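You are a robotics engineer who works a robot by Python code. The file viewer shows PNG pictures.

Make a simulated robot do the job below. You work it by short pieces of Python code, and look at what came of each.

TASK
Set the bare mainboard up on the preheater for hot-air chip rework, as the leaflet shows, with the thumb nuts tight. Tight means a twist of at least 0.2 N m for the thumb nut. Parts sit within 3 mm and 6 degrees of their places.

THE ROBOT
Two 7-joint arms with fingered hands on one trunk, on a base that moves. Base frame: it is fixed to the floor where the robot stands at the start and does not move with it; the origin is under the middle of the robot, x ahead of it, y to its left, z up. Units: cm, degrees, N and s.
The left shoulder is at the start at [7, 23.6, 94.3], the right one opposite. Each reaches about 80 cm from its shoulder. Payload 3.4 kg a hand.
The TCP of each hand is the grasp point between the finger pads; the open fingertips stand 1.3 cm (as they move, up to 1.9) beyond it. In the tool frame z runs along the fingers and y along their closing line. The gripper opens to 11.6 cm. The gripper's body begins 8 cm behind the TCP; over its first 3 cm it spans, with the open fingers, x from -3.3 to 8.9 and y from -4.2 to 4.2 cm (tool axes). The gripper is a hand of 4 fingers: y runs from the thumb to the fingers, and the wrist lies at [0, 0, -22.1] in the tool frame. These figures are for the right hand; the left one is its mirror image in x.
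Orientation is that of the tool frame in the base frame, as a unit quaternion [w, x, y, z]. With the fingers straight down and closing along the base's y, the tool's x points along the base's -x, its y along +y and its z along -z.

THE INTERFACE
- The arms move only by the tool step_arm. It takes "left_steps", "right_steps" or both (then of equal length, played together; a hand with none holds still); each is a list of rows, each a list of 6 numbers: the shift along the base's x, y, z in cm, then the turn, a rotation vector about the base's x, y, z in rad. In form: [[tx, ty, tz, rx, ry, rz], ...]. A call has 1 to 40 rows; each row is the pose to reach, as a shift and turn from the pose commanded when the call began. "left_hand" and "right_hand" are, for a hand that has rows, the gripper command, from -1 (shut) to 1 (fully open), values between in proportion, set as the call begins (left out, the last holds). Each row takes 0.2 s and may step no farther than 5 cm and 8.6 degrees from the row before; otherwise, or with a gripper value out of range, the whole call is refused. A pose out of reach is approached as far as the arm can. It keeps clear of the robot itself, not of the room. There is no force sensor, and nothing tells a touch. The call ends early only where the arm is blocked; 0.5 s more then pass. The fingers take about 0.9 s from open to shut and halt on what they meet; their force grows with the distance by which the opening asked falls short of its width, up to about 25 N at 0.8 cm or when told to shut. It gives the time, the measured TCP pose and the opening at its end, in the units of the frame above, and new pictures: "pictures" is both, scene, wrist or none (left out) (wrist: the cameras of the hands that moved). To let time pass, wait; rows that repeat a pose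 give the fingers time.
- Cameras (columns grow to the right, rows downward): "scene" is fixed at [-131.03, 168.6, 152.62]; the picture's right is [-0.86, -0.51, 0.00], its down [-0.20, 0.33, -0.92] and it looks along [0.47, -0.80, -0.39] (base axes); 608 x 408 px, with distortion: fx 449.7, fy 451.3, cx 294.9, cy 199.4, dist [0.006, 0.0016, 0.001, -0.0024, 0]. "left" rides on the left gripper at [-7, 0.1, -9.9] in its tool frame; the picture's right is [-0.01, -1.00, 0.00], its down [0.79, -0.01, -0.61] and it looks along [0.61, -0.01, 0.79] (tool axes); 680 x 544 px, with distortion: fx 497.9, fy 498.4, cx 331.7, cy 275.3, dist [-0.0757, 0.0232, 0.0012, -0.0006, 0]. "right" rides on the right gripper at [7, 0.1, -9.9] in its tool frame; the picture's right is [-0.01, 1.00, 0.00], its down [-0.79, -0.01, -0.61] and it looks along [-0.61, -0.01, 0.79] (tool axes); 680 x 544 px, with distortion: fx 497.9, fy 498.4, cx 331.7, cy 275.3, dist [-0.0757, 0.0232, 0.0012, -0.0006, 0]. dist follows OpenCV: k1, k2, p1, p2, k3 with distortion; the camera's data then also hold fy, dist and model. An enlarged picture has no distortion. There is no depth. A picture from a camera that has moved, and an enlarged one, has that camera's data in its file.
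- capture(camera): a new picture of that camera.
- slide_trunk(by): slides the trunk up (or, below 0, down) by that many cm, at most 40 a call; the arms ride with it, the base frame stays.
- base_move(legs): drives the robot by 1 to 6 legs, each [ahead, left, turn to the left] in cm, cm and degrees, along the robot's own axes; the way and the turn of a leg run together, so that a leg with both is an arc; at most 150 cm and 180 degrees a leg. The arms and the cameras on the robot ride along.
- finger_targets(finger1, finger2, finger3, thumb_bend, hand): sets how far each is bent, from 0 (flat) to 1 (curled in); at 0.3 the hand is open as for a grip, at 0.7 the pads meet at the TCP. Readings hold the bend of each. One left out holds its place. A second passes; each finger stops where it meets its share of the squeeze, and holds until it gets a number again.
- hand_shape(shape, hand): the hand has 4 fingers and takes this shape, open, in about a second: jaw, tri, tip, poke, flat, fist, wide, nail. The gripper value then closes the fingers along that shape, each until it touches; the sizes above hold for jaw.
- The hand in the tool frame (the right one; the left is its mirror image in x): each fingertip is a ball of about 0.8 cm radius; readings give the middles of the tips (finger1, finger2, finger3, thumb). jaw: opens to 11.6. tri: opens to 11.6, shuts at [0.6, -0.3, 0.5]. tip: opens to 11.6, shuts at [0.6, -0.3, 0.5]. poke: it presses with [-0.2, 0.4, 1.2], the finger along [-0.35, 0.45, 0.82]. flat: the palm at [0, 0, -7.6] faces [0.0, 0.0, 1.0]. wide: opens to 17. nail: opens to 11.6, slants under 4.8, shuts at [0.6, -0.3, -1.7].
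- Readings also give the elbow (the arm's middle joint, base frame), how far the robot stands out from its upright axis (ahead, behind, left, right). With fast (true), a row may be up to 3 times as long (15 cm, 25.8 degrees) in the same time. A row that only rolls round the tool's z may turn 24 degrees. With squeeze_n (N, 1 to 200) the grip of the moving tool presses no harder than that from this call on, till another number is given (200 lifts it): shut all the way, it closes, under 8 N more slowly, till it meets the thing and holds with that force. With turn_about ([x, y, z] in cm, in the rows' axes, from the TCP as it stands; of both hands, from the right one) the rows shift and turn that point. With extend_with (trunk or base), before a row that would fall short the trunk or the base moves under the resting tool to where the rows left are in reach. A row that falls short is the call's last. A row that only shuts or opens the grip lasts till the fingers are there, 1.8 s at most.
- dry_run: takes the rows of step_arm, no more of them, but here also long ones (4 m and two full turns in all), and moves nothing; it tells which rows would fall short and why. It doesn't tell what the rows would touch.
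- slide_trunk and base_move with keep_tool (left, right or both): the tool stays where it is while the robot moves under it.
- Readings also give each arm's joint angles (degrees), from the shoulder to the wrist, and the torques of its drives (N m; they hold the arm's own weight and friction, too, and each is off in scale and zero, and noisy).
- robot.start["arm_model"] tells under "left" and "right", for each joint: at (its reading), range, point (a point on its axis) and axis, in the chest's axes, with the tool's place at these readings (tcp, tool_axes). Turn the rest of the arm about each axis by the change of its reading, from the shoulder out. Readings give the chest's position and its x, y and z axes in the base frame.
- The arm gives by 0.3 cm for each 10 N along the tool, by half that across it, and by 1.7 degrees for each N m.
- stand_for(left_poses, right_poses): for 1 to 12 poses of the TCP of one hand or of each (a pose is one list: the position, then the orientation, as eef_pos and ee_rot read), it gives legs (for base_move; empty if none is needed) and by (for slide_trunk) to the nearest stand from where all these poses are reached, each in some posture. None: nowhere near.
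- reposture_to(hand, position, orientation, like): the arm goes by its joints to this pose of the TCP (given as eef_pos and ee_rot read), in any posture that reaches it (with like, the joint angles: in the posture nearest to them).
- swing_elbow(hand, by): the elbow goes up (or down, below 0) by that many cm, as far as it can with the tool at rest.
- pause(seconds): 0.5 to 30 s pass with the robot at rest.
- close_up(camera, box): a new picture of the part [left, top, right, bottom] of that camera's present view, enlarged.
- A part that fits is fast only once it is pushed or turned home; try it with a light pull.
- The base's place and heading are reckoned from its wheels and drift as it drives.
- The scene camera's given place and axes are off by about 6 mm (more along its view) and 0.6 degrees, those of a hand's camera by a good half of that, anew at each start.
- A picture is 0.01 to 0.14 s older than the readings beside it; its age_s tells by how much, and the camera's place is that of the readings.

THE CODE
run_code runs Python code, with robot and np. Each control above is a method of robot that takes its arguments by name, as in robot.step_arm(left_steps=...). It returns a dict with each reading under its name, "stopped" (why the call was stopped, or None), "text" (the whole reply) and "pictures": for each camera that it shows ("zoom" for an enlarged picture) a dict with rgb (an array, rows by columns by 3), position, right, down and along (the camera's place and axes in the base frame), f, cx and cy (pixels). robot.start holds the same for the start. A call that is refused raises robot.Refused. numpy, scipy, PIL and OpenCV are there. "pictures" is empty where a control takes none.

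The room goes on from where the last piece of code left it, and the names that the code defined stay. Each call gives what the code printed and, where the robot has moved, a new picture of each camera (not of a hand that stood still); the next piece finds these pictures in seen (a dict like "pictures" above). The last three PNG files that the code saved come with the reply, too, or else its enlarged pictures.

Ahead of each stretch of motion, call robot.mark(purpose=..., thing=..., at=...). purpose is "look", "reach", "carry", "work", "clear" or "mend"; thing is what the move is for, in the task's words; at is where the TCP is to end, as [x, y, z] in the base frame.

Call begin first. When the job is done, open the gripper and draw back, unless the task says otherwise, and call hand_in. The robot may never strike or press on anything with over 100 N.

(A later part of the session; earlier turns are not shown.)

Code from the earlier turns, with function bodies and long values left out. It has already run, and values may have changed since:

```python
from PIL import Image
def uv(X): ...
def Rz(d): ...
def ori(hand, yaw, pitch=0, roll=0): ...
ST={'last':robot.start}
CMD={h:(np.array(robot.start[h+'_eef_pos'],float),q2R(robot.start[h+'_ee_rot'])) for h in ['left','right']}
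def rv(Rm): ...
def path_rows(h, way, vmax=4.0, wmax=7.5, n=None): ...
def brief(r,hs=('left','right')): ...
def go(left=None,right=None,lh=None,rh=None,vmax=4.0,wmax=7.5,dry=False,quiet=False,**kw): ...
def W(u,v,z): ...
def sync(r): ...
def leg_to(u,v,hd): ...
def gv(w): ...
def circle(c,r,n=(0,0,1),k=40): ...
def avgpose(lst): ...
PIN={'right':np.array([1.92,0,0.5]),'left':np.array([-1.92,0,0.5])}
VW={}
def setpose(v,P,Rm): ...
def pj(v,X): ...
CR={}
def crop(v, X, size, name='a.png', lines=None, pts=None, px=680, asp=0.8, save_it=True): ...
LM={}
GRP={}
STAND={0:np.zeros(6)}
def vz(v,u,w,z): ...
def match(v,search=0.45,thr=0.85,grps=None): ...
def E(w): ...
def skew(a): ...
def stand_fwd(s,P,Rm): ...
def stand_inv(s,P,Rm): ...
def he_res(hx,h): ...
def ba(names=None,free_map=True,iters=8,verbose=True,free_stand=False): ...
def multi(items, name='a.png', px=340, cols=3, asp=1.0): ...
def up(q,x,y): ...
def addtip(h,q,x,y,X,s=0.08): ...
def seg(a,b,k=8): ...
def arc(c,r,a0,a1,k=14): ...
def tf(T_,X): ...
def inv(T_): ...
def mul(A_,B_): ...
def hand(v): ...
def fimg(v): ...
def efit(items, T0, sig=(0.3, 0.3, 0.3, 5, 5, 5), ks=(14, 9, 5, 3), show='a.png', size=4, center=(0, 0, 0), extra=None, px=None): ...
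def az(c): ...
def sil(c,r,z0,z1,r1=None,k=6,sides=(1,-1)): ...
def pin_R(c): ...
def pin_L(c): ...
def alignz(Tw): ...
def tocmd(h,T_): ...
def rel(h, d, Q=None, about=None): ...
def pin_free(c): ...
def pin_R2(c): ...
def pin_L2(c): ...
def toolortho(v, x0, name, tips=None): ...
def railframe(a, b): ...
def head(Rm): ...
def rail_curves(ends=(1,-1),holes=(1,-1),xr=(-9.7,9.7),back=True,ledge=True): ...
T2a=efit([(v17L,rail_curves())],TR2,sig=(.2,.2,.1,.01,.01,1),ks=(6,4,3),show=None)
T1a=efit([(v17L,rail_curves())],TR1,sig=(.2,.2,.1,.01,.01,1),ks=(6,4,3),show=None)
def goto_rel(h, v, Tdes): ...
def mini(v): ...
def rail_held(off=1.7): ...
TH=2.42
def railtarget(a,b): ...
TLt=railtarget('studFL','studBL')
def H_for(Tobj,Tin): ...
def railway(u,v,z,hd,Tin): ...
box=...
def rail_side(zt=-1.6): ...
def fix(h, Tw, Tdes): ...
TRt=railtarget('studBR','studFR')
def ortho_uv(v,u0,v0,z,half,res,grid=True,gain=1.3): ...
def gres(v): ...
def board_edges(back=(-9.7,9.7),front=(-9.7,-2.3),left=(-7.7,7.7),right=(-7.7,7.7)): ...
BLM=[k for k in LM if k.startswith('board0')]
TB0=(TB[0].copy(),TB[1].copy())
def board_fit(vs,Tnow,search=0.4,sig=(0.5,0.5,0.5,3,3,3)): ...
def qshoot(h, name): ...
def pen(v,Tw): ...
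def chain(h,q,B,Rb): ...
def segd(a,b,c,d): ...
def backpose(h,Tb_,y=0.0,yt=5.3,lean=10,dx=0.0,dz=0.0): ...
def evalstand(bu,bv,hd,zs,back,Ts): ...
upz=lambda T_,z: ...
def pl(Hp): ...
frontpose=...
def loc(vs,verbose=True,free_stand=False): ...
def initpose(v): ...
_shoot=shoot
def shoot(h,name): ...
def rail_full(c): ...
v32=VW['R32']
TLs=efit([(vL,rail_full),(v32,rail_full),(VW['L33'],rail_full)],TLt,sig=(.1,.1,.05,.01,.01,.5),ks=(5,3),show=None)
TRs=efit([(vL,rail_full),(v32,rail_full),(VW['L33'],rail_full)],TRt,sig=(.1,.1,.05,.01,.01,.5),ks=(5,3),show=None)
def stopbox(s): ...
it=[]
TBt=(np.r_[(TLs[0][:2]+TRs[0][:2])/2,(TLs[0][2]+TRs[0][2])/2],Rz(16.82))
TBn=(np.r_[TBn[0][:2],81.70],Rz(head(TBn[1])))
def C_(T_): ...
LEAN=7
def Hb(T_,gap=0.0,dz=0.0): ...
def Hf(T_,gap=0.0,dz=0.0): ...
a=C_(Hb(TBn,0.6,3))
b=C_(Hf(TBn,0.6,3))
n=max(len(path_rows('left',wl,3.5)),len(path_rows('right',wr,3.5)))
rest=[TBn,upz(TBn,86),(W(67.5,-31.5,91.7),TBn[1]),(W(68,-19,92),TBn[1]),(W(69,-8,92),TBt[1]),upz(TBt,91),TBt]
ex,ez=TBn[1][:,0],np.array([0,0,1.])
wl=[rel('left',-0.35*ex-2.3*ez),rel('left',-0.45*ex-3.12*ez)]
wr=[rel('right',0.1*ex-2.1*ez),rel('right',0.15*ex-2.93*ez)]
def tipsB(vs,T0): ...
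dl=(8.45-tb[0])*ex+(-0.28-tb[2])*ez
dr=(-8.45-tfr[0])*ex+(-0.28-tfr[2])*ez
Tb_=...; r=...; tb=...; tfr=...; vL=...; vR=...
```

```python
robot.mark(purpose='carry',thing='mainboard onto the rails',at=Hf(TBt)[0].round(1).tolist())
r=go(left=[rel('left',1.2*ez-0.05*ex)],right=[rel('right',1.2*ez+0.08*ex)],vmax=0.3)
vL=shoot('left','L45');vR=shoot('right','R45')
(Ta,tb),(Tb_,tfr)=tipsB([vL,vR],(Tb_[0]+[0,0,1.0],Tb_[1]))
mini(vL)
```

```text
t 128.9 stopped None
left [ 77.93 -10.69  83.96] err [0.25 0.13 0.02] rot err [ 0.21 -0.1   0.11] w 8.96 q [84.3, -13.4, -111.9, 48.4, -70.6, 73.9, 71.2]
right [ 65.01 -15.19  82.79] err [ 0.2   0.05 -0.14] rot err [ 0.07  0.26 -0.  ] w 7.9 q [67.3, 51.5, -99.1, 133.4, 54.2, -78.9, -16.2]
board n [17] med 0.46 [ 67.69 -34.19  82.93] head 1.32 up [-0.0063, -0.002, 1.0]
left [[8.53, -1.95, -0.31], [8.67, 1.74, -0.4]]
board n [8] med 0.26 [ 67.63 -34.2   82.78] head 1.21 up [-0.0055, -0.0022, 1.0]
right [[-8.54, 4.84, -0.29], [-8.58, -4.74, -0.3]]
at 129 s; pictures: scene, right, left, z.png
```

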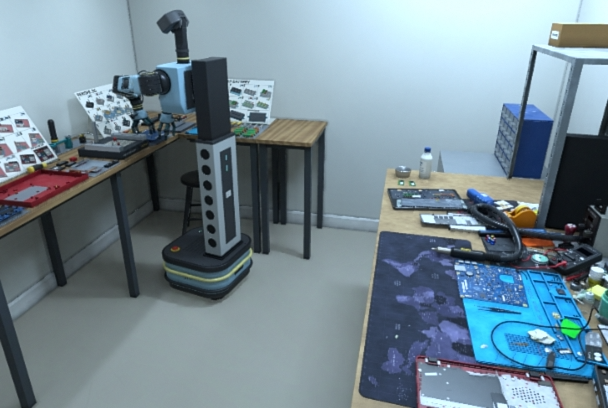

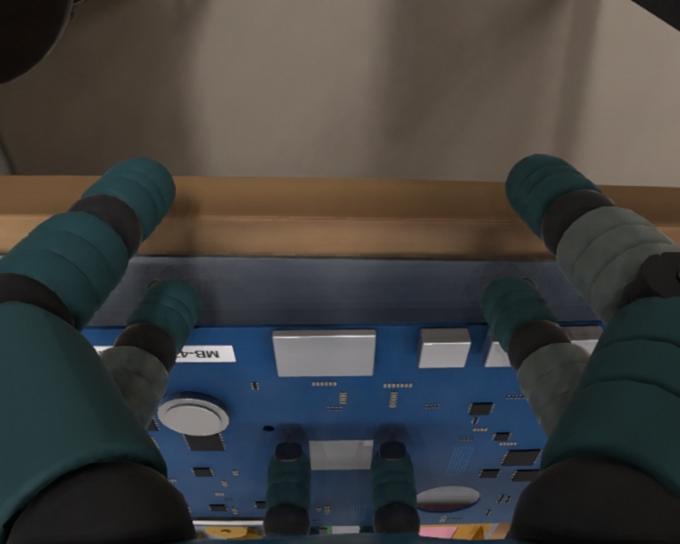

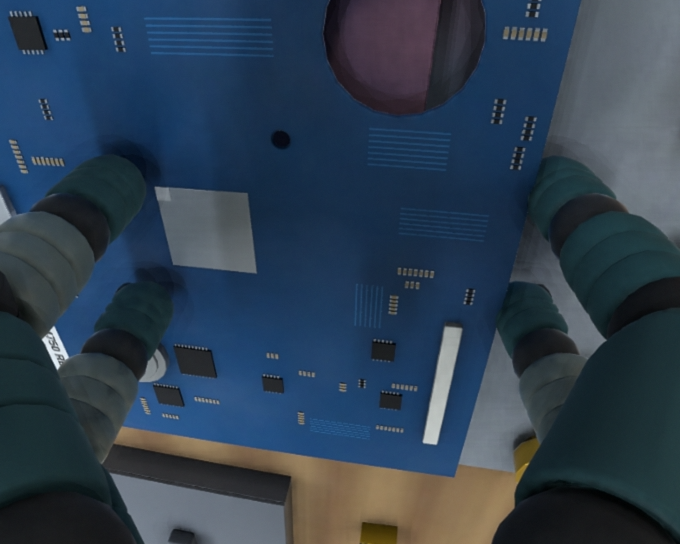

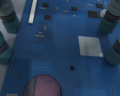

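```python
def both_rigid(Tcur,way,step=0.9,dry=False):
    # move both commanded poses rigidly so that the board goes from Tcur through way (map frame), eased
    pts=[Tcur]+way;L=np.r_[0,np.cumsum([max(np.linalg.norm(b[0]-a[0]),0.2*np.degrees(np.linalg.norm(rv(b[1]@a[1].T))),1e-4) for a,b in zip(pts[:-1],pts[1:])])]
    N=int(np.clip(np.ceil(L[-1]/step)+2,2,40));w=np.minimum(np.minimum(np.arange(1,N+1),np.arange(N,0,-1)),3.);s=np.cumsum(w)/w.sum()*L[-1]
    Tc=C_(Tcur);rows={'left':[],'right':[]};end={}
    for t in s:
        i=min(np.searchsorted(L,t-1e-9)-1,len(pts)-2);i=max(i,0);k=(t-L[i])/(L[i+1]-L[i]);a,b=pts[i],pts[i+1]
        T_=C_((a[0]+(b[0]-a[0])*k,E(rv(b[1]@a[1].T)*k)@a[1]));M_=mul(T_,inv(Tc))
        for h in rows:
            Hn=mul(M_,CMD[h]);rows[h].append([float(x) for x in np.r_[Hn[0]-CMD[h][0],rv(M_[1])]]);end[h]=Hn
    r=robot.dry_run(left_steps=rows['left'],right_steps=rows['right'])
    if dry or 'every row' not in r['text']: print(r['text'][:500]);return None
    r=robot.step_arm(left_steps=rows['left'],right_steps=rows['right']);ST['last']=r;CMD.update(end);brief(r);return r
Tc=avgpose([Ta,Tb_]);TinL=mul(inv(hand(vL)),Ta);TinR=mul(inv(hand(vR)),Tb_)
Rl=Rz(head(Tc[1]))
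way=[(W(67.7,-34,86),Rl),(W(67.9,-32.5,90),Rl),(W(68,-30.5,91.8),Rl)]
r=both_rigid(Tc,way,0.8)
if r:
    vL=shoot('left','L46');vR=shoot('right','R46');print(match(vL),match(vR))
    (Ta,tb),(Tb_,tfr)=tipsB([vL,vR],way[-1])
mini(vL)
```

```text
t 132.5 stopped None
left [77.2  -7.23 92.84] err [ 0.33 -0.03 -0.03] rot err [ 0.14 -0.19  0.04] w 8.82 q [97.0, -1.3, -108.0, 67.4, -66.2, 78.3, 76.6]
right [ 64.   -11.69  91.87] err [ 0.01 -0.07 -0.07] rot err [-0.11  0.15  0.21] w 7.91 q [77.2, 43.8, -90.0, 137.5, 70.6, -89.9, -9.5]
0 0
board n [15] med 0.32 [ 67.95 -30.54  91.81] head 1.15 up [-0.009, -0.0016, 1.0]
left [[8.53, -1.98, -0.35], [8.47, 1.7, -0.36]]
board n [9] med 0.35 [ 67.89 -30.59  91.89] head 1.07 up [-0.0093, -0.0037, 0.9999]
right [[-8.55, 4.86, -0.29], [-8.54, -4.72, -0.24]]
at 133 s; pictures: scene, right, left, z.png
```

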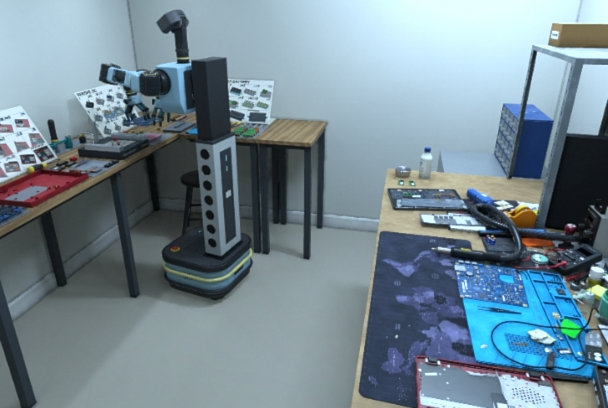

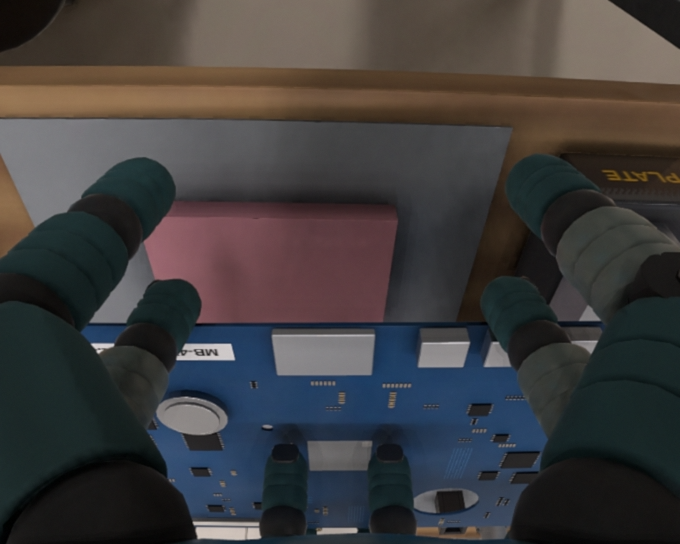

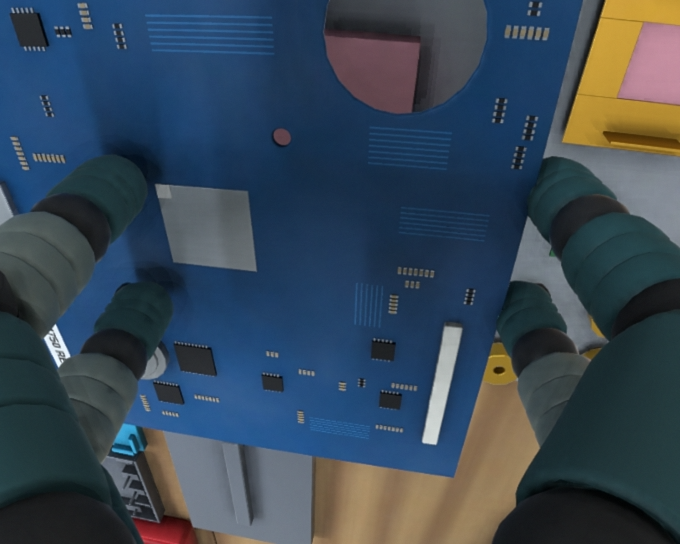

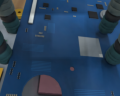

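```python
Tc=avgpose([Ta,Tb_]);Tc=(Tc[0],Tc[1])
way=[(W(68.5,-20,92),Rz(18.3)),(W(70,-10,92),Rz(17.2)),(TBt[0]+W(-0.5,-0.3,4.5),TBt[1]),(TBt[0]+W(-0.1,0,3.3),TBt[1]),(TBt[0]+W(-0.1,0,1.5),TBt[1])]
r=both_rigid(Tc,way,0.85)
if r:
    vL=shoot('left','L47');vR=shoot('right','R47');print(match(vL),match(vR))
    (Ta,tb),(Tb_,tfr)=tipsB([vL,vR],way[-1])
    rl=[tf(T_,c) for T_ in (TLs,TRs) for c in box(-10,10,-1.6,1.8,-TH,0)+stopbox(1)+stopbox(-1)]
    crop(vL,(1080,860),2100,'a.png',lines=rl+[tf(Ta,c) for c in box(-8,8,-10,10,-.16,0)],px=900,pts=[LM['stud'+k]['X'] for k in ['FL','BL','FR','BR']])
    crop(vR,(1080,860),2100,'b.png',lines=rl+[tf(Tb_,c) for c in box(-8,8,-10,10,-.16,0)],px=900,pts=[LM['stud'+k]['X'] for k in ['FL','BL','FR','BR']])
```

```text
t 139.9 stopped None
left [73.52 16.19 89.46] err [0.23 0.22 0.04] rot err [-0.19 -0.12 -0.  ] w 8.94 q [101.0, 40.6, -116.7, 98.4, -73.8, 74.1, 62.1]
right [60.21 12.29 88.58] err [-0.03  0.22 -0.03] rot err [-0.17 -0.12  0.05] w 7.93 q [74.6, -9.9, -93.6, 93.2, 68.5, -90.6, 2.9]
0 0
board n [14] med 0.39 [71.81 -7.11 88.42] head -1.26 up [-0.0123, 0.0034, 0.9999]
left [[8.52, -1.98, -0.41], [8.52, 1.77, -0.58]]
board n [10] med 0.29 [71.73 -7.09 88.42] head -1.29 up [-0.0116, 0.0009, 0.9999]
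right [[-8.57, 4.87, -0.12], [-8.56, -4.71, -0.06]]
at 140 s; pictures: scene, right, left, a.png, b.png
```

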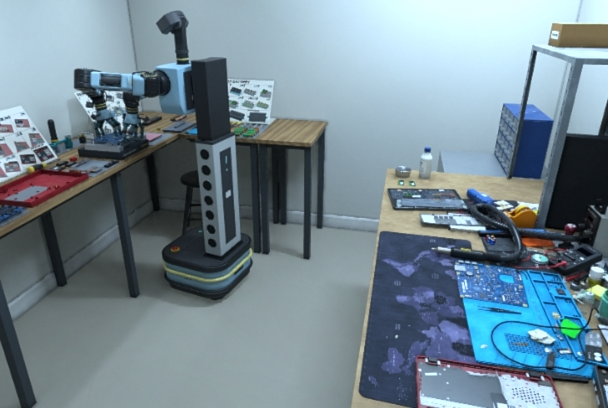

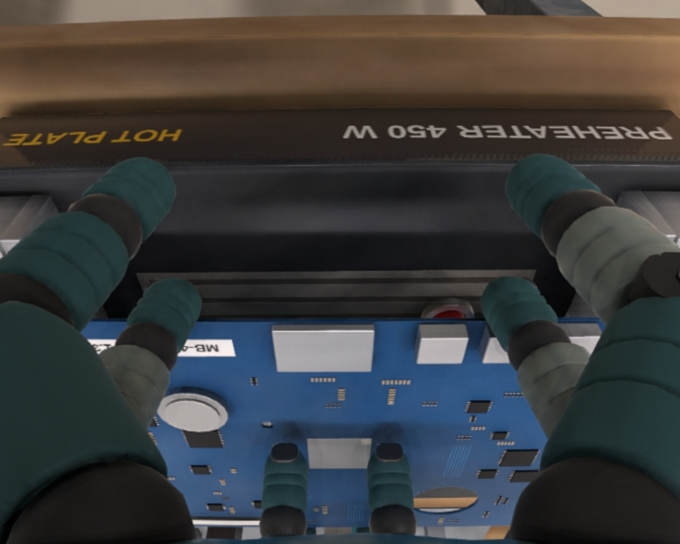

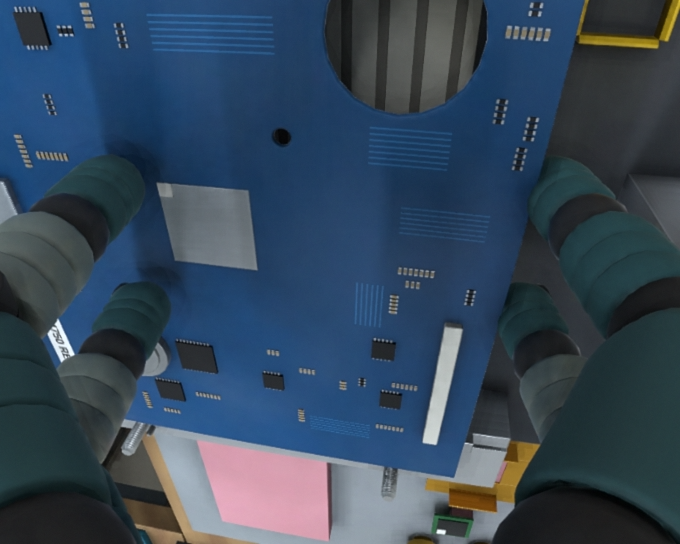

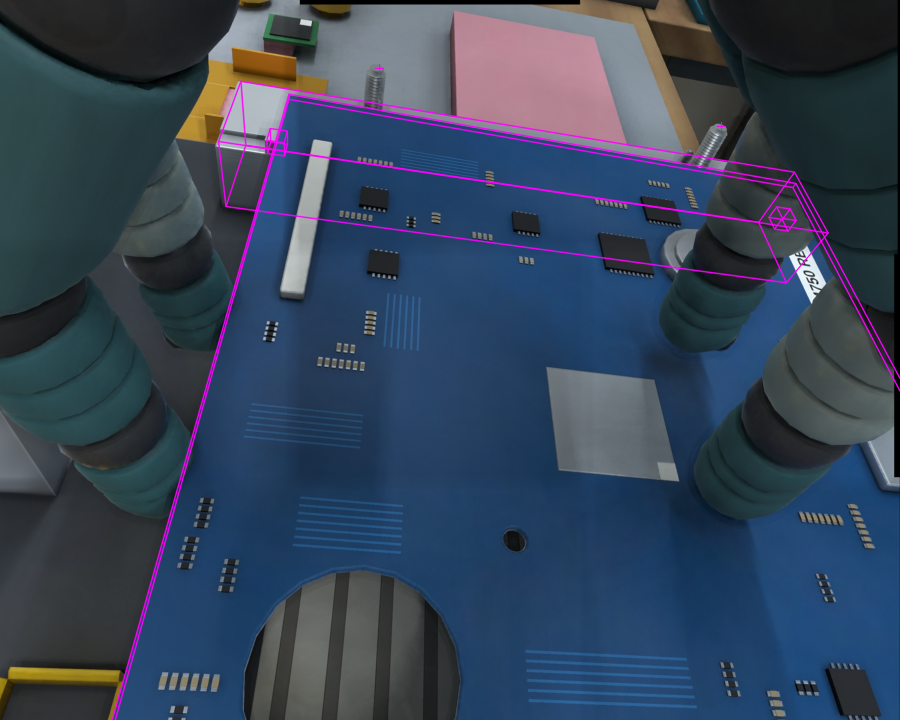

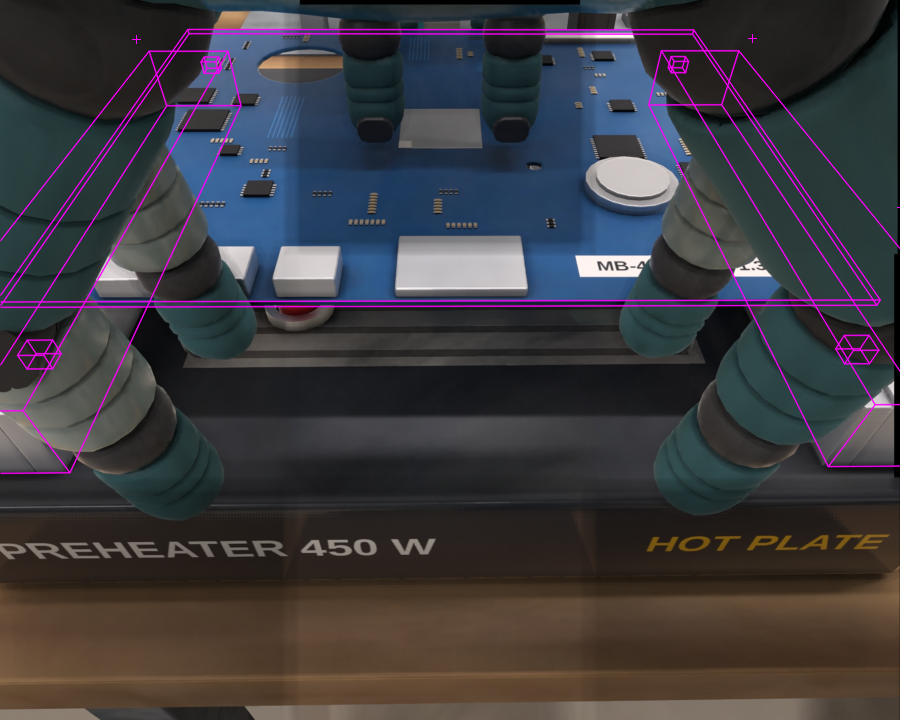

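```python
gl=[k for k in LM if k.startswith('grill')]
vv=VW['L9']
# grille corners from an early picture
q9=crop(vv,W(72,-6,84.7),26,None)
KP={'studBR':LM['studBR']['X'],'studFR':LM['studFR']['X'],'rR_back_out':tf(TRs,[10,-1.6,0])[0],'rR_back_ledge':tf(TRs,[10,1.8,-0.16])[0],'rR_back_bot':tf(TRs,[10,1.8,-TH])[0],
    'rR_front_bot':tf(TRs,[-10,1.8,-TH])[0],'rL_front_bot':tf(TLs,[10,1.8,-TH])[0],'rL_front_ledge':tf(TLs,[10,1.8,-0.16])[0]}
gFL=W(65.55,0.4,84.46);gFR=W(65.3,-14.7,84.46)
v17=VW['R17']
multi([(vL,KP[k],1.6,None,[KP[k]]) for k in ['studBR','studFR','rR_back_out','rR_back_bot']]+[(vR,KP[k],1.6,None,[KP[k]]) for k in ['rR_front_bot','rL_front_bot']]+[(vR,gFL,1.6),(vR,gFR,1.6),(v17,gFL,1.6),(v17,gFR,1.6),(VW['L41'],gFL,1.6),(VW['L41'],gFR,1.6)],'a.png',px=240,cols=4);
```

```text
at 140 s; pictures: a.png
```

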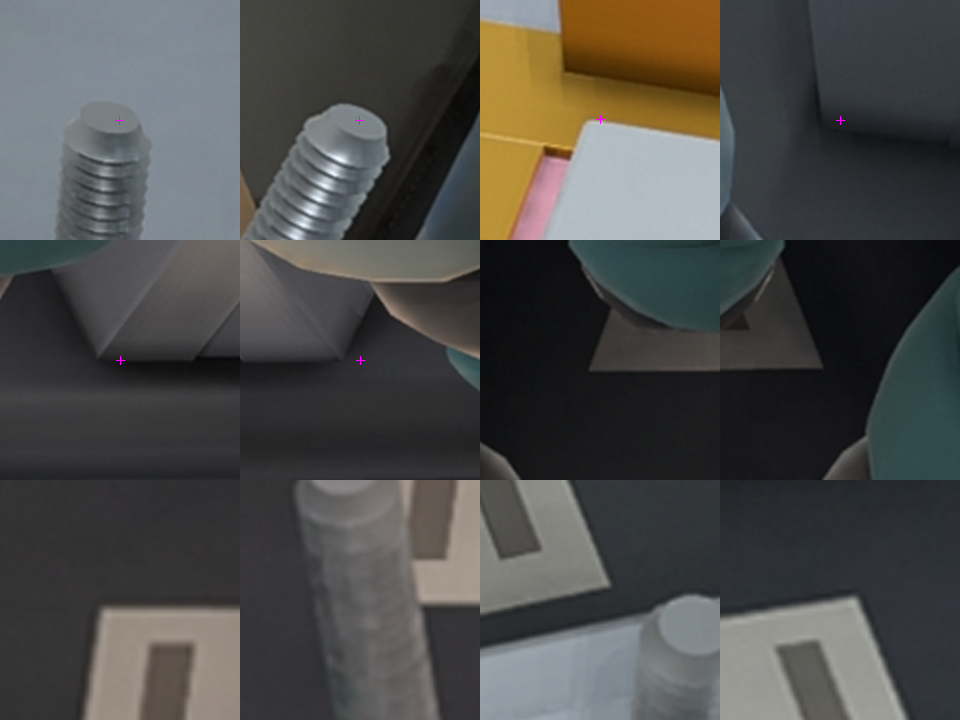

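```python
A=CR['a']
def fixed(nm,X): LM[nm]=dict(X=np.array(X,float),grp=None,ref=None,on=False)
def see(nm,q,x,y,sig=1.0):
    v,u,w=up(q,x,y);v['obs'][nm]=(u,w,sig)
zg=GRP['grill']
a1=vz(*up(A,100,607),zg);a2=vz(*up(A,611,586),zg);a3=vz(*up(A,858,596),zg);print(uv(a1),uv(a2),uv(a3))
fixed('gFL',(a1+a2)/2);fixed('gFR',a3)
for k in ['rR_back_out','rR_back_bot','rR_front_bot','rL_front_bot']: fixed(k,KP[k])
for k,x,y,s in [('studBR',109,117,1),('studFR',357,121,1),('rR_back_out',585,119,2.5),('rR_back_bot',822,126,2.5),('rR_front_bot',100,359,2.5),('rL_front_bot',342,361,2.5),('gFL',589,371,1),('gFR',822,367,1)]: see(k,A,x,y,s)
loc([vL,vR])
Ta=board_fit([vL],Ta);Tb_=board_fit([vR],Tb_);Tc=board_fit([vL,vR],avgpose([Ta,Tb_]))
print('off',uv(Tc[0]-TBt[0]),head(Tc[1])-head(TBt[1]))
r=both_rigid(Tc,[(TBt[0]+[0,0,1.0],TBt[1]),(TBt[0]+[0,0,0.62],TBt[1])],0.4)
vL=shoot('left','L48');vR=shoot('right','R48')
KP['gFL']=LM['gFL']['X'];KP['gFR']=LM['gFR']['X']
def sheet(lst,name='a.png',size=1.6,cols=4):
    return multi([(v,LM[k]['X'],size,None,[LM[k]['X']]) for v,k in lst],name,px=240,cols=cols)
sheet([(vL,k) for k in ['studBR','studFR','rR_back_out','rR_back_bot']]+[(vR,k) for k in ['rR_front_bot','rL_front_bot','gFL','gFR']]);
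```

```text
[65.43  0.32 84.46] [65.44  0.31 84.46] [ 65.17 -14.71  84.46]
L47 n 4 med 0.62 out 0 d_est [-0.04 -0.1  -0.04] [-0.    0.04 -0.01] d_cmd [0.25 0.11 0.03] [-0.22 -0.05 -0.08]
R47 n 4 med 1.63 out 1 d_est [ 0.   -0.13  0.01] [ 0.01  0.03 -0.11] d_cmd [ 0.05  0.12 -0.04] [-0.09 -0.07  0.04]
board n [14] med 0.39 [71.75 -7.2  88.38] head -1.28 up [-0.0117, 0.0033, 0.9999]
board n [9] med 0.25 [71.7  -7.23 88.42] head -1.40 up [-0.0115, 0.0005, 0.9999]
board n [13, 9] med 0.78 [71.75 -7.21 88.38] head -1.28 up [-0.0104, 0.0011, 0.9999]
off [-0.01  0.09  1.46] -0.10333562497218551
t 141.3 stopped None
left [73.48 16.23 88.54] err [ 0.14  0.33 -0.01] rot err [ 0.   -0.04 -0.04] w 8.94 q [99.8, 39.9, -116.9, 97.3, -74.0, 73.7, 61.7]
right [60.29 12.22 87.89] err [0.   0.25 0.01] rot err [-0.3   0.18  0.17] w 7.91 q [73.9, -9.9, -94.0, 92.2, 68.6, -90.1, 2.0]
at 141 s; pictures: scene, right, left, a.png
```

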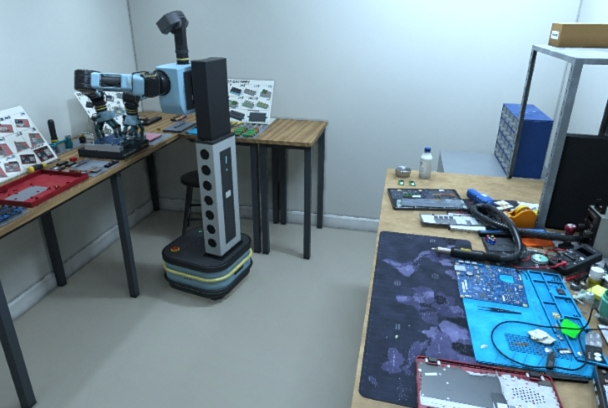

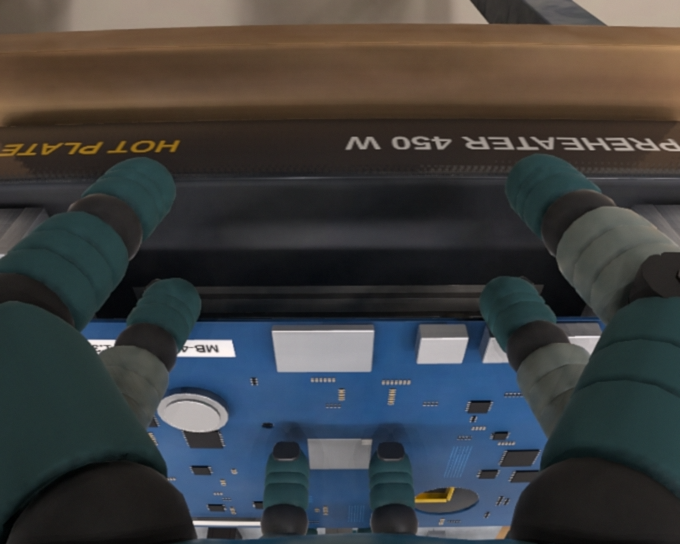

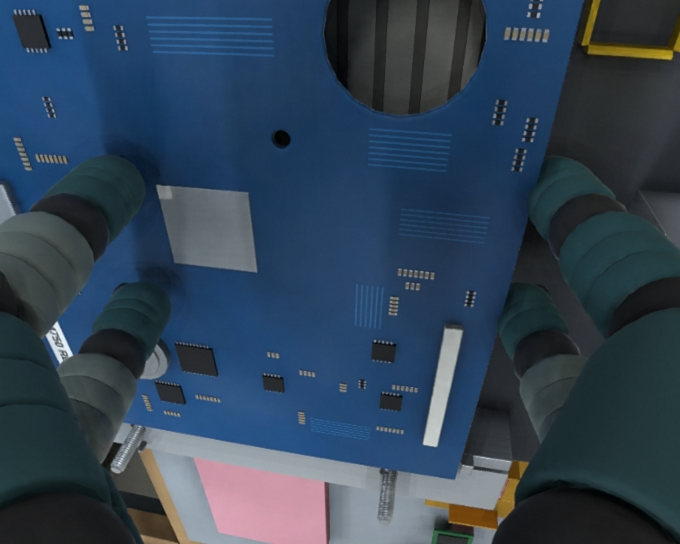

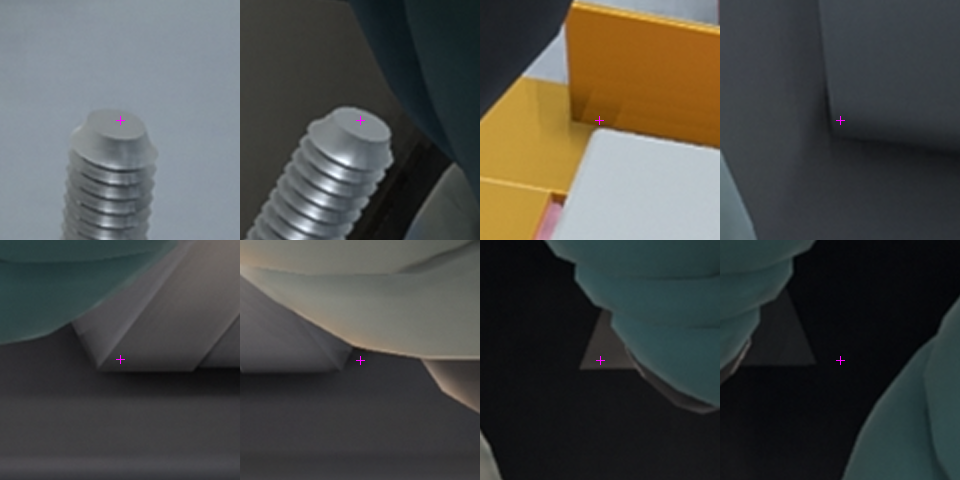

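```python
A=CR['a']
for k,x,y,s in [('studBR',116,124,1),('studFR',362,125,1),('rR_back_out',596,128,2.5),('rR_back_bot',832,131,2.5),('rR_front_bot',99,371,2.5),('rL_front_bot',343,372,2.5),('gFL',580,369,1),('gFR',816,365,1)]: see(k,A,x,y,s)
loc([vL,vR])
T0=(TBt[0]+[0,0,0.62],TBt[1])
(Ta,tb),(Tb_,tfr)=tipsB([vL,vR],T0);Tc=board_fit([vL,vR],avgpose([Ta,Tb_]))
print('off',uv(Tc[0]-TBt[0]),head(Tc[1])-head(TBt[1]))
crop(vL,tf(TRs,[8.2,1.5,0])[0],4,'a.png',px=400,asp=1,lines=[tf(TRs,c) for c in stopbox(1)]+[tf(Ta,c) for c in box(-8,8,-10,10,-.16,0)]);
```

```text
L48 n 4 med 0.95 out 0 d_est [ 0.01 -0.08 -0.01] [-0.   -0.03 -0.  ] d_cmd [0.21 0.19 0.02] [ 0.   -0.02 -0.08]
R48 n 4 med 1.52 out 1 d_est [ 0.06 -0.12  0.06] [ 0.01  0.02 -0.09] d_cmd [0.04 0.16 0.01] [-0.3   0.16  0.05]
board n [15] med 0.40 [71.75 -7.24 87.57] head -0.97 up [0.0004, 0.0043, 1.0]
left [[8.51, -1.96, -0.44], [8.53, 1.79, -0.58]]
board n [9] med 0.24 [71.71 -7.26 87.61] head -1.11 up [0.002, 0.0011, 1.0]
right [[-8.55, 4.87, -0.12], [-8.57, -4.71, -0.06]]
board n [16, 10] med 0.77 [71.75 -7.25 87.58] head -0.97 up [0.002, 0.0018, 1.0]
off [-0.01  0.05  0.65] 0.20775492334794876
at 141 s; pictures: a.png
```

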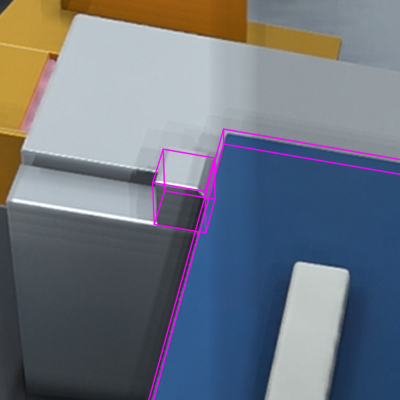

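```python
r=both_rigid(Tc,[(TBt[0]+W(0,-0.02,0.4),TBt[1]),(TBt[0]+W(0,-0.02,-0.06),TBt[1])],0.2)
vL=shoot('left','L49');vR=shoot('right','R49')
sheet([(vL,k) for k in ['studBR','studFR','rR_back_out','rR_back_bot']]+[(vR,k) for k in ['rR_front_bot','rL_front_bot','gFL','gFR']]);
(Ta,tb),(Tb_,tfr)=tipsB([vL,vR],TBt)
crop(vL,tf(TRs,[7.5,1.2,0])[0],5,'b.png',px=450,asp=1);
```

```text
t 142.8 stopped None
left [73.65 16.18 87.91] err [0.28 0.35 0.07] rot err [-0.06  0.13  0.16] w 8.94 q [99.0, 39.5, -117.1, 96.8, -74.4, 73.0, 61.7]
right [60.34 12.19 87.16] err [0.04 0.24 0.01] rot err [-0.11 -0.15 -0.2 ] w 7.88 q [73.3, -9.7, -94.8, 92.1, 67.8, -89.3, 2.4]
board n [16] med 0.36 [71.85 -7.18 86.91] head -1.27 up [-0.001, 0.0041, 1.0]
left [[8.5, -1.96, -0.46], [8.51, 1.82, -0.52]]
board n [11] med 0.41 [71.72 -7.25 86.92] head -1.42 up [-0.0012, 0.0005, 1.0]
right [[-8.54, 4.83, -0.14], [-8.56, -4.77, 0.11]]
at 143 s; pictures: scene, right, left, a.png, b.png
```

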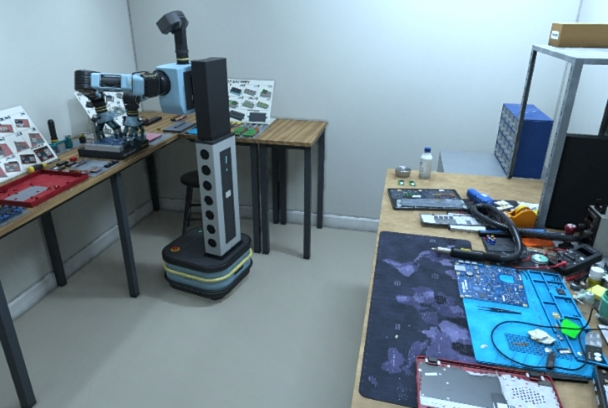

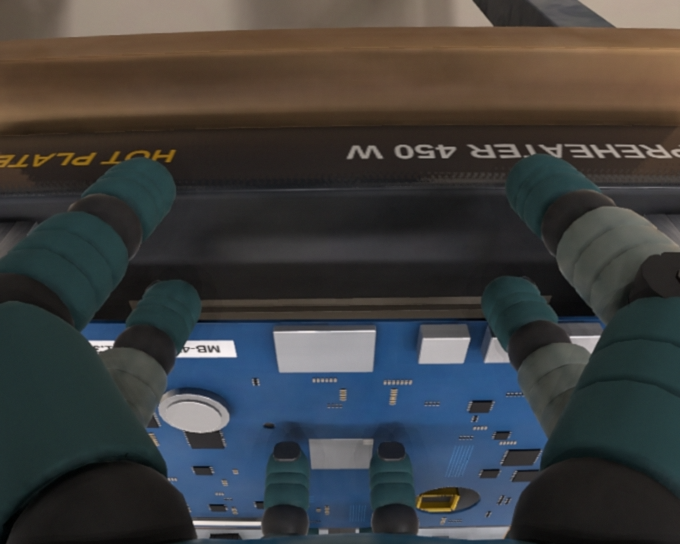

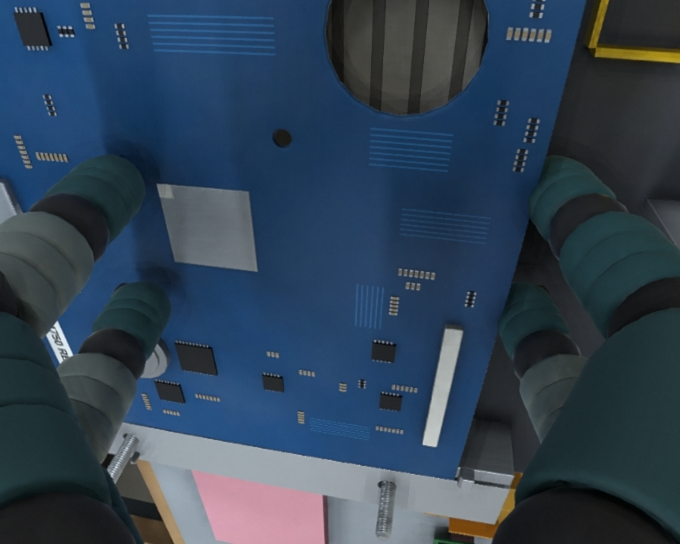

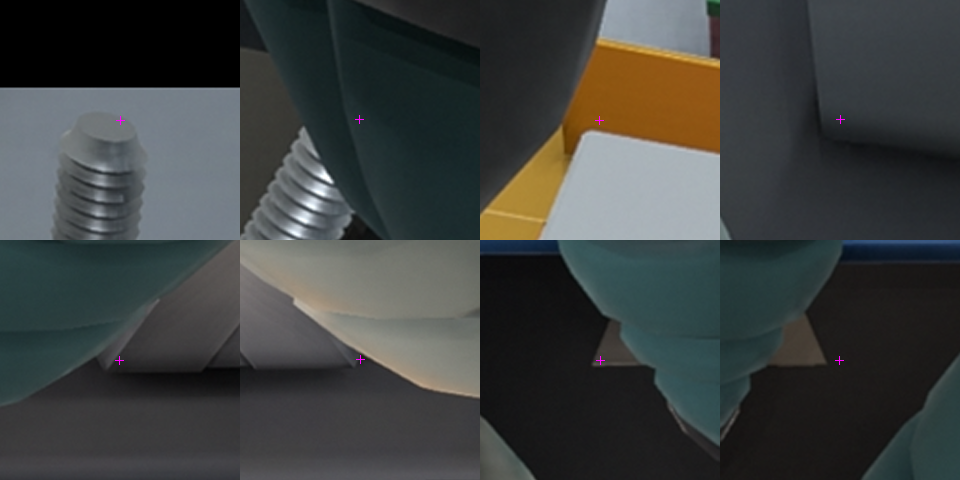

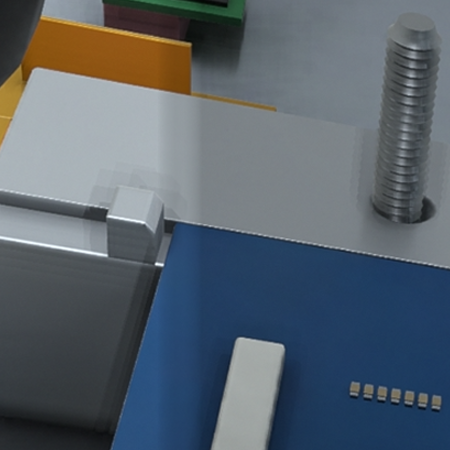

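```python
robot.mark(purpose='clear',thing='mainboard',at=(CMD['right'][0]+[0,0,10]).round(1).tolist())
ex=TBt[1][:,0]
r=go(left=[rel('left',0.62*ex)],right=[rel('right',-0.8*ex)],vmax=0.3,quiet=True)
wl=[rel('left',0.05*ex+2.5*ez),rel('left',-2*ex+9*ez),(W(73,8,101),ori('left',18-90,0))]
wr=[rel('right',-0.3*ex+2.5*ez),rel('right',-1*ex+8*ez),(W(60,-17,100),ori('right',18+15,3))]
r=go(left=wl,right=wr,lh=1,vmax=2.5)
vL=shoot('left','L50');vR=shoot('right','R50')
sheet([(v,'stud'+k) for v in (vL,vR) for k in ['FL','BL','FR','BR']]);
```

```text
t 147.5 stopped None
left [ 66.88  30.2  100.76] err [-0.07  0.03 -0.24] rot err [ 0.07  0.09 -0.02] w 11.54 q [122.3, 77.7, -116.1, 121.7, -81.6, 91.4, 54.4]
right [62.42  2.56 99.97] err [ 0.1   0.19 -0.03] rot err [-0.16 -0.03 -0.01] w 7.94 q [86.2, 10.5, -80.8, 113.7, 86.8, -98.7, -14.5]
at 148 s; pictures: scene, right, left, a.png
```

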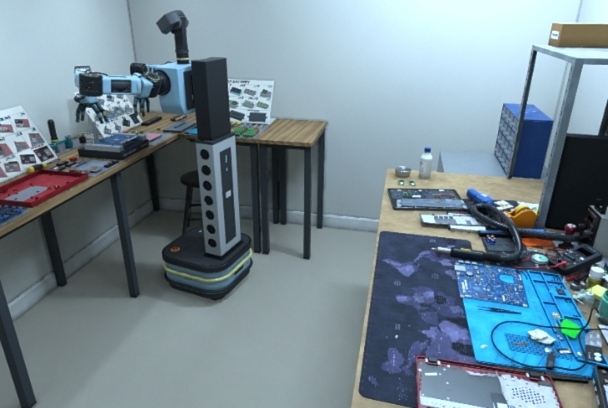

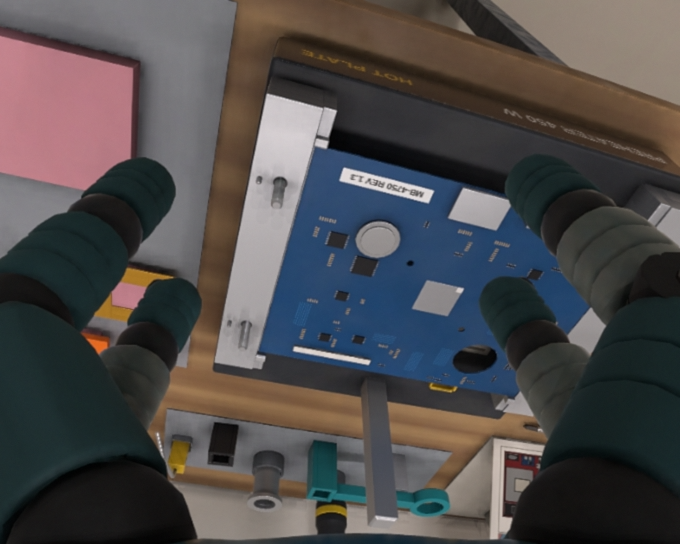

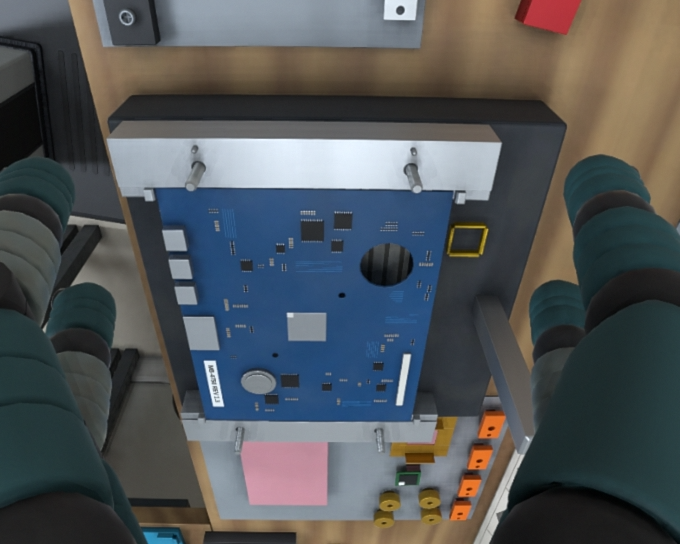

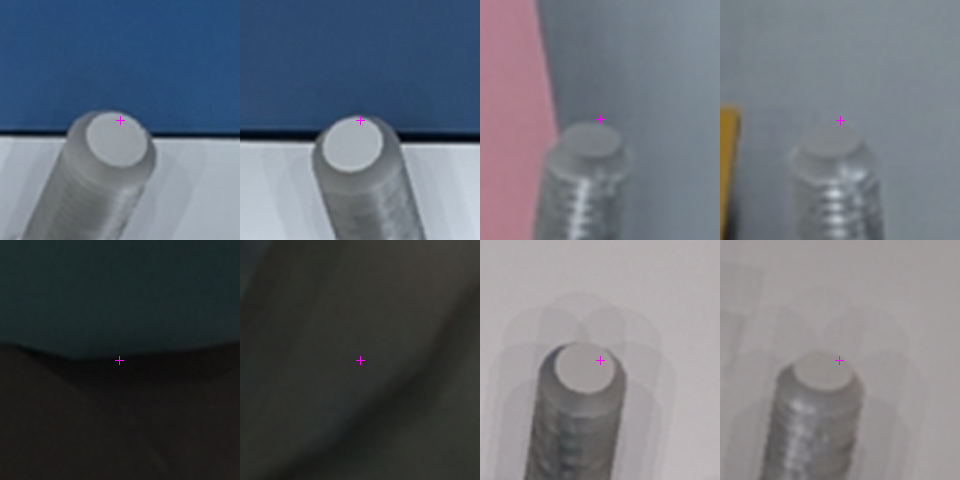

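```python
A=CR['a']
for k,x,y in [('studFL',116,140),('studBL',353,144),('studFR',591,139),('studBR',834,141),('studFR',585,368),('studBR',823,371)]: see(k,A,x,y)
loc([vL,vR])
TB1=board_fit([vL,vR],TBt);print('off',uv(TB1[0]-TBt[0]),head(TB1[1])-head(TBt[1]))
GRP['board1']=TB1[0][2]
for k in LM:
    if k.startswith('grill'): LM[k]['on']=False
for k in BLM:
    nm=k.replace('board0','board1');X=tf(mul(TB1,inv(TB0)),LM[k]['X'])[0];X[2]=GRP['board1']
    LM[nm]=dict(X=X,grp='board1',ref='L50',half=0.5,on=True);vL['obs'][nm]=(*pj(vL,X)[0],0.5)
for k in ['rR_back_out','rR_back_bot','rR_front_bot','rL_front_bot']: del LM[k]
print(match(vR,0.3,0.88));ba(verbose=2)
for k in ['FL','BL','FR','BR']: print(k,uv(LM['stud'+k]['X']))
TLs=efit([(vL,rail_full)],TLs,sig=(.1,.1,.03,.01,.01,.5),ks=(5,3),show=None);print(uv(TLs[0]-TLt[0]),head(TLs[1])-head(TLt[1]))
TRs=efit([(vL,rail_full),(vR,rail_full)],TRs,sig=(.1,.1,.03,.01,.01,.5),ks=(5,3),show=None);print(uv(TRs[0]-TRt[0]),head(TRs[1])-head(TRt[1]))
multi([(v,tf(TB1,[a*8.1,b*9.8,0])[0],3) for v,a,b in [(vL,1,1),(vL,-1,1),(vL,1,-1),(vR,-1,-1)]],'a.png',px=260,cols=4)
Image.fromarray(ortho_uv(VW['R32'],85,-30,81.4,8,0.02)).save('b.png')
```

```text
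L50 n 4 med 0.56 out 0 d_est [ 0.   -0.13  0.05] [-0.04 -0.03 -0.04] d_cmd [-0.05 -0.16 -0.12] [-0.    0.08 -0.15]
R50 n 2 med 0.21 out 0 d_est [ 0.06 -0.05  0.05] [-0.02 -0.08 -0.04] d_cmd [0.18 0.16 0.02] [-0.23 -0.11 -0.02]
board n [36, 24] med 0.27 [71.72 -7.28 86.91] head -1.02 up [0.0002, -0.0, 1.0]
off [-0.04  0.01 -0.02] 0.16119930405855243
25
L50 n 41 med 0.14 out 0 d_est [ 0.   -0.05  0.05] [-0.   -0.   -0.04] d_cmd [-0.06 -0.08 -0.12] [ 0.03  0.12 -0.14]
R50 n 27 med 0.36 out 0 d_est [0.05 0.01 0.04] [ 0.02 -0.06 -0.02] d_cmd [0.17 0.22 0.01] [-0.2  -0.09 -0.  ]
{'right': [0.37, -0.27, -0.34, -0.08, 0.05, -0.04], 'left': [-0.18, -0.25, 0.16, 0.46, 0.18, 0.54]} {'grill': np.float64(84.457), 'board0': np.float64(81.748), 'studtop': np.float64(89.028), 'board1': np.float64(86.951)}
FL [66.51  3.99 89.03]
BL [77.49  3.8  89.03]
FR [ 66.14 -18.4   89.03]
BR [ 77.14 -18.58  89.03]
efit n 56 med 0.70 in2px 0.89 dx [-0.   -0.01 -0.02] deg [0.   0.   0.03]
[0.01 0.05 0.01] 0.08494289436794134
efit n 88 med 0.28 in2px 0.88 dx [ 0.02  0.02 -0.02] deg [-0.    0.   -0.05]
[-0.08 -0.    0.04] -0.2636637235824182
ortho: v=-30.00-(x-400)*0.02, u=85.00-(y-400)*0.02
at 148 s; pictures: a.png, b.png
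```

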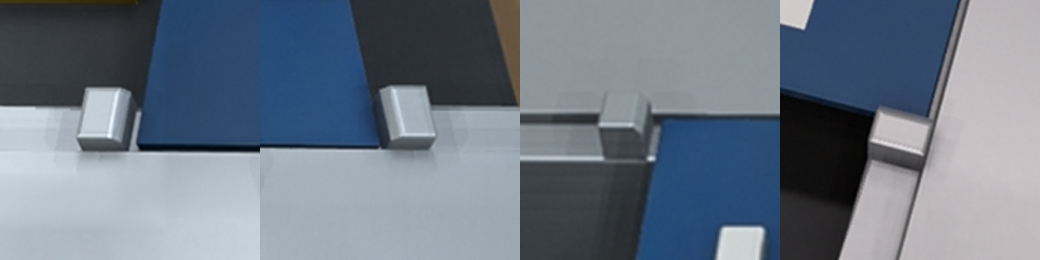

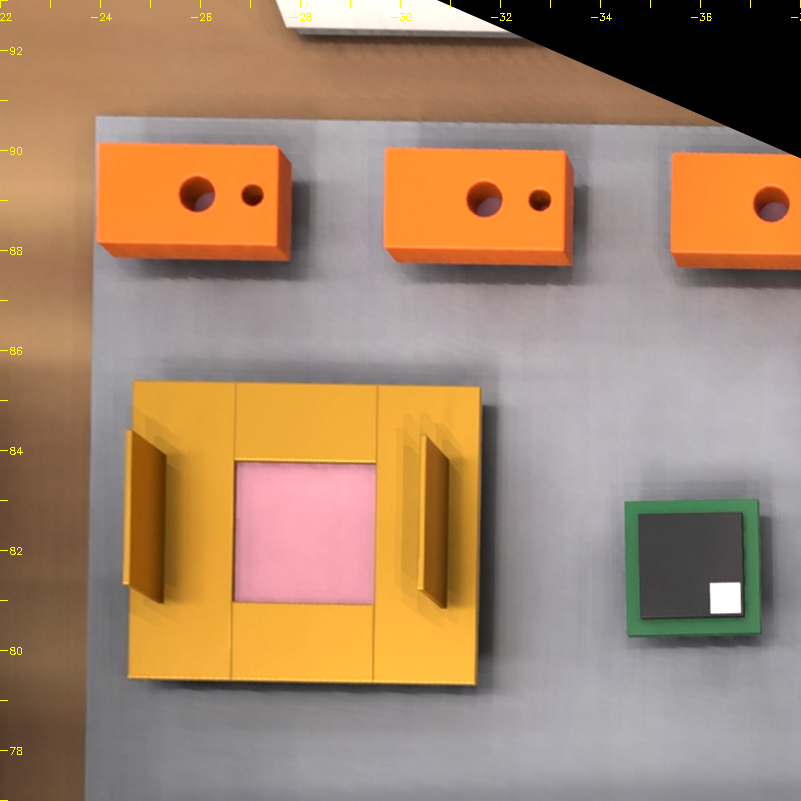

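```python
def clamp_top(sides=True,xs=(-1.45,1.85),holes=True,ends=(-1.6,2.0)):
    cs=[seg([e,-0.85,0],[e,0.85,0],7) for e in ends]
    if sides: cs+=[seg([xs[0],s,0],[xs[1],s,0],10) for s in (1,-1)]
    if holes: cs+=[circle([0,0,0],0.36,k=14),circle([-1.1,0,0],0.225,k=10)]
    return cs
def clamp_vis(c):
    # top face's far edges and the holes
    cs=[circle([0,0,0],0.36,k=14),circle([-1.1,0,0],0.225,k=10)]
    cs.append(seg([2.0,-0.85,0],[2.0,0.85,0],8) if c[0]<0 else seg([-1.6,-0.85,0],[-1.6,0.85,0],8))
    for s in (1,-1):
        if c[1]*s<1: cs.append(seg([-1.45,s,0],[1.85,s,0],10))
    return cs
CL=[]
for i,(a,b) in enumerate([(89.1,-25.95),(89.0,-31.65),(88.9,-37.35)]):
    T_=efit([(VW['R32'],clamp_vis)]+([(VW['R12'],clamp_vis)] if i else []),(W(a,b,81.5),Rz(107)),sig=(.2,.2,.15,.01,.01,2),ks=(8,5,3),show='a.png' if i==1 else None);CL.append(T_);print(uv(T_[0]),head(T_[1])-18)
robot.mark(purpose='reach',thing='first clamp',at=W(89,-24,82).round(1).tolist())
lg=leg_to(37.8,-12.6,21.5);r=robot.base_move(legs=[lg]);sync(r);print(r['stopped'],uv(np.array(r['robot x, y, heading'])),uv(CMD['right'][0]),uv(CMD['left'][0]))
ST['stand']=2;STAND[2]=STAND[1].copy()
CZ=CL[1][0][2]
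def clamp_grip(T_,dz=0.0):
    Rg=ori('right',head(T_[1]),8);return (tf(T_,[0.2,0,dz])[0]-Rg@PIN['right'],Rg)
Hg=C_(clamp_grip((np.r_[CL[0][0][:2],CZ],CL[0][1]),4.0))
wr=[(W(76,-18,101),ori('right',18+60,5)),(Hg[0]+W(-3,-1,8),Hg[1]),Hg];wl=[(W(72,21,101),ori('left',18-90,8))]
r=go(left=wl,right=wr,rh=gv(3.2),vmax=3.5,squeeze_n=8)
vL=shoot('left','L51');vR=shoot('right','R51');print(match(vL,0.6,0.88),match(vR));loc([vL,vR],free_stand=True);print(STAND[2][:3],np.degrees(STAND[2][3:]))
crop(vR,np.r_[CL[0][0][:2],CZ],7,'b.png',lines=[tf((np.r_[CL[0][0][:2],CZ],CL[0][1]),c) for c in clamp_top()],px=450);
```

```text
efit n 44 med 0.28 in2px 1.00 dx [ 0.   -0.01 -0.06] deg [-0.    0.    0.16]
[ 89.1  -25.96  81.44] 89.15933619964633
efit n 88 med 0.42 in2px 1.00 dx [-0.09 -0.17  0.16] deg [-0.    0.    0.14]
[ 88.86 -31.79  81.66] 89.13914672395424
efit n 81 med 0.30 in2px 1.00 dx [-0.09 -0.16  0.16] deg [-0.    0.    0.28]
[ 88.77 -37.47  81.66] 89.27632770279865
None [ 37.79 -12.16  21.8 ] [69.43 -5.48 99.99] [ 75.16  21.9  100.91]
t 152.4 stopped None
left [ 61.9   42.02 101.  ] err [-0.09 -0.2   0.  ] rot err [-0.01 -0.22 -0.12] w 11.54 q [122.2, 87.6, -113.8, 127.0, -77.5, 91.0, 36.0]
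right [92.12  4.58 86.43] err [ 0.04 -0.15  0.  ] rot err [0.19 0.13 0.06] w 3.32 q [70.3, 41.6, -81.6, 92.2, 80.0, -79.1, -126.0]
33 0
L51 n 33 med 0.21 out 0 d_est [-0.   -0.   -0.01] [0.01 0.04 0.  ] d_cmd [-0.05 -0.11 -0.01] [ 0.   -0.2  -0.15]
R51 n 0 med 0.00 out 0 d_est [ 0.  0. -0.] [-0.  0.  0.] d_cmd [-0.   -0.04  0.01] [0.15 0.11 0.05]
[-0.05 -0.09 -0.03] [-0.    0.02  0.1 ]
at 152 s; pictures: scene, right, left, a.png, b.png
```

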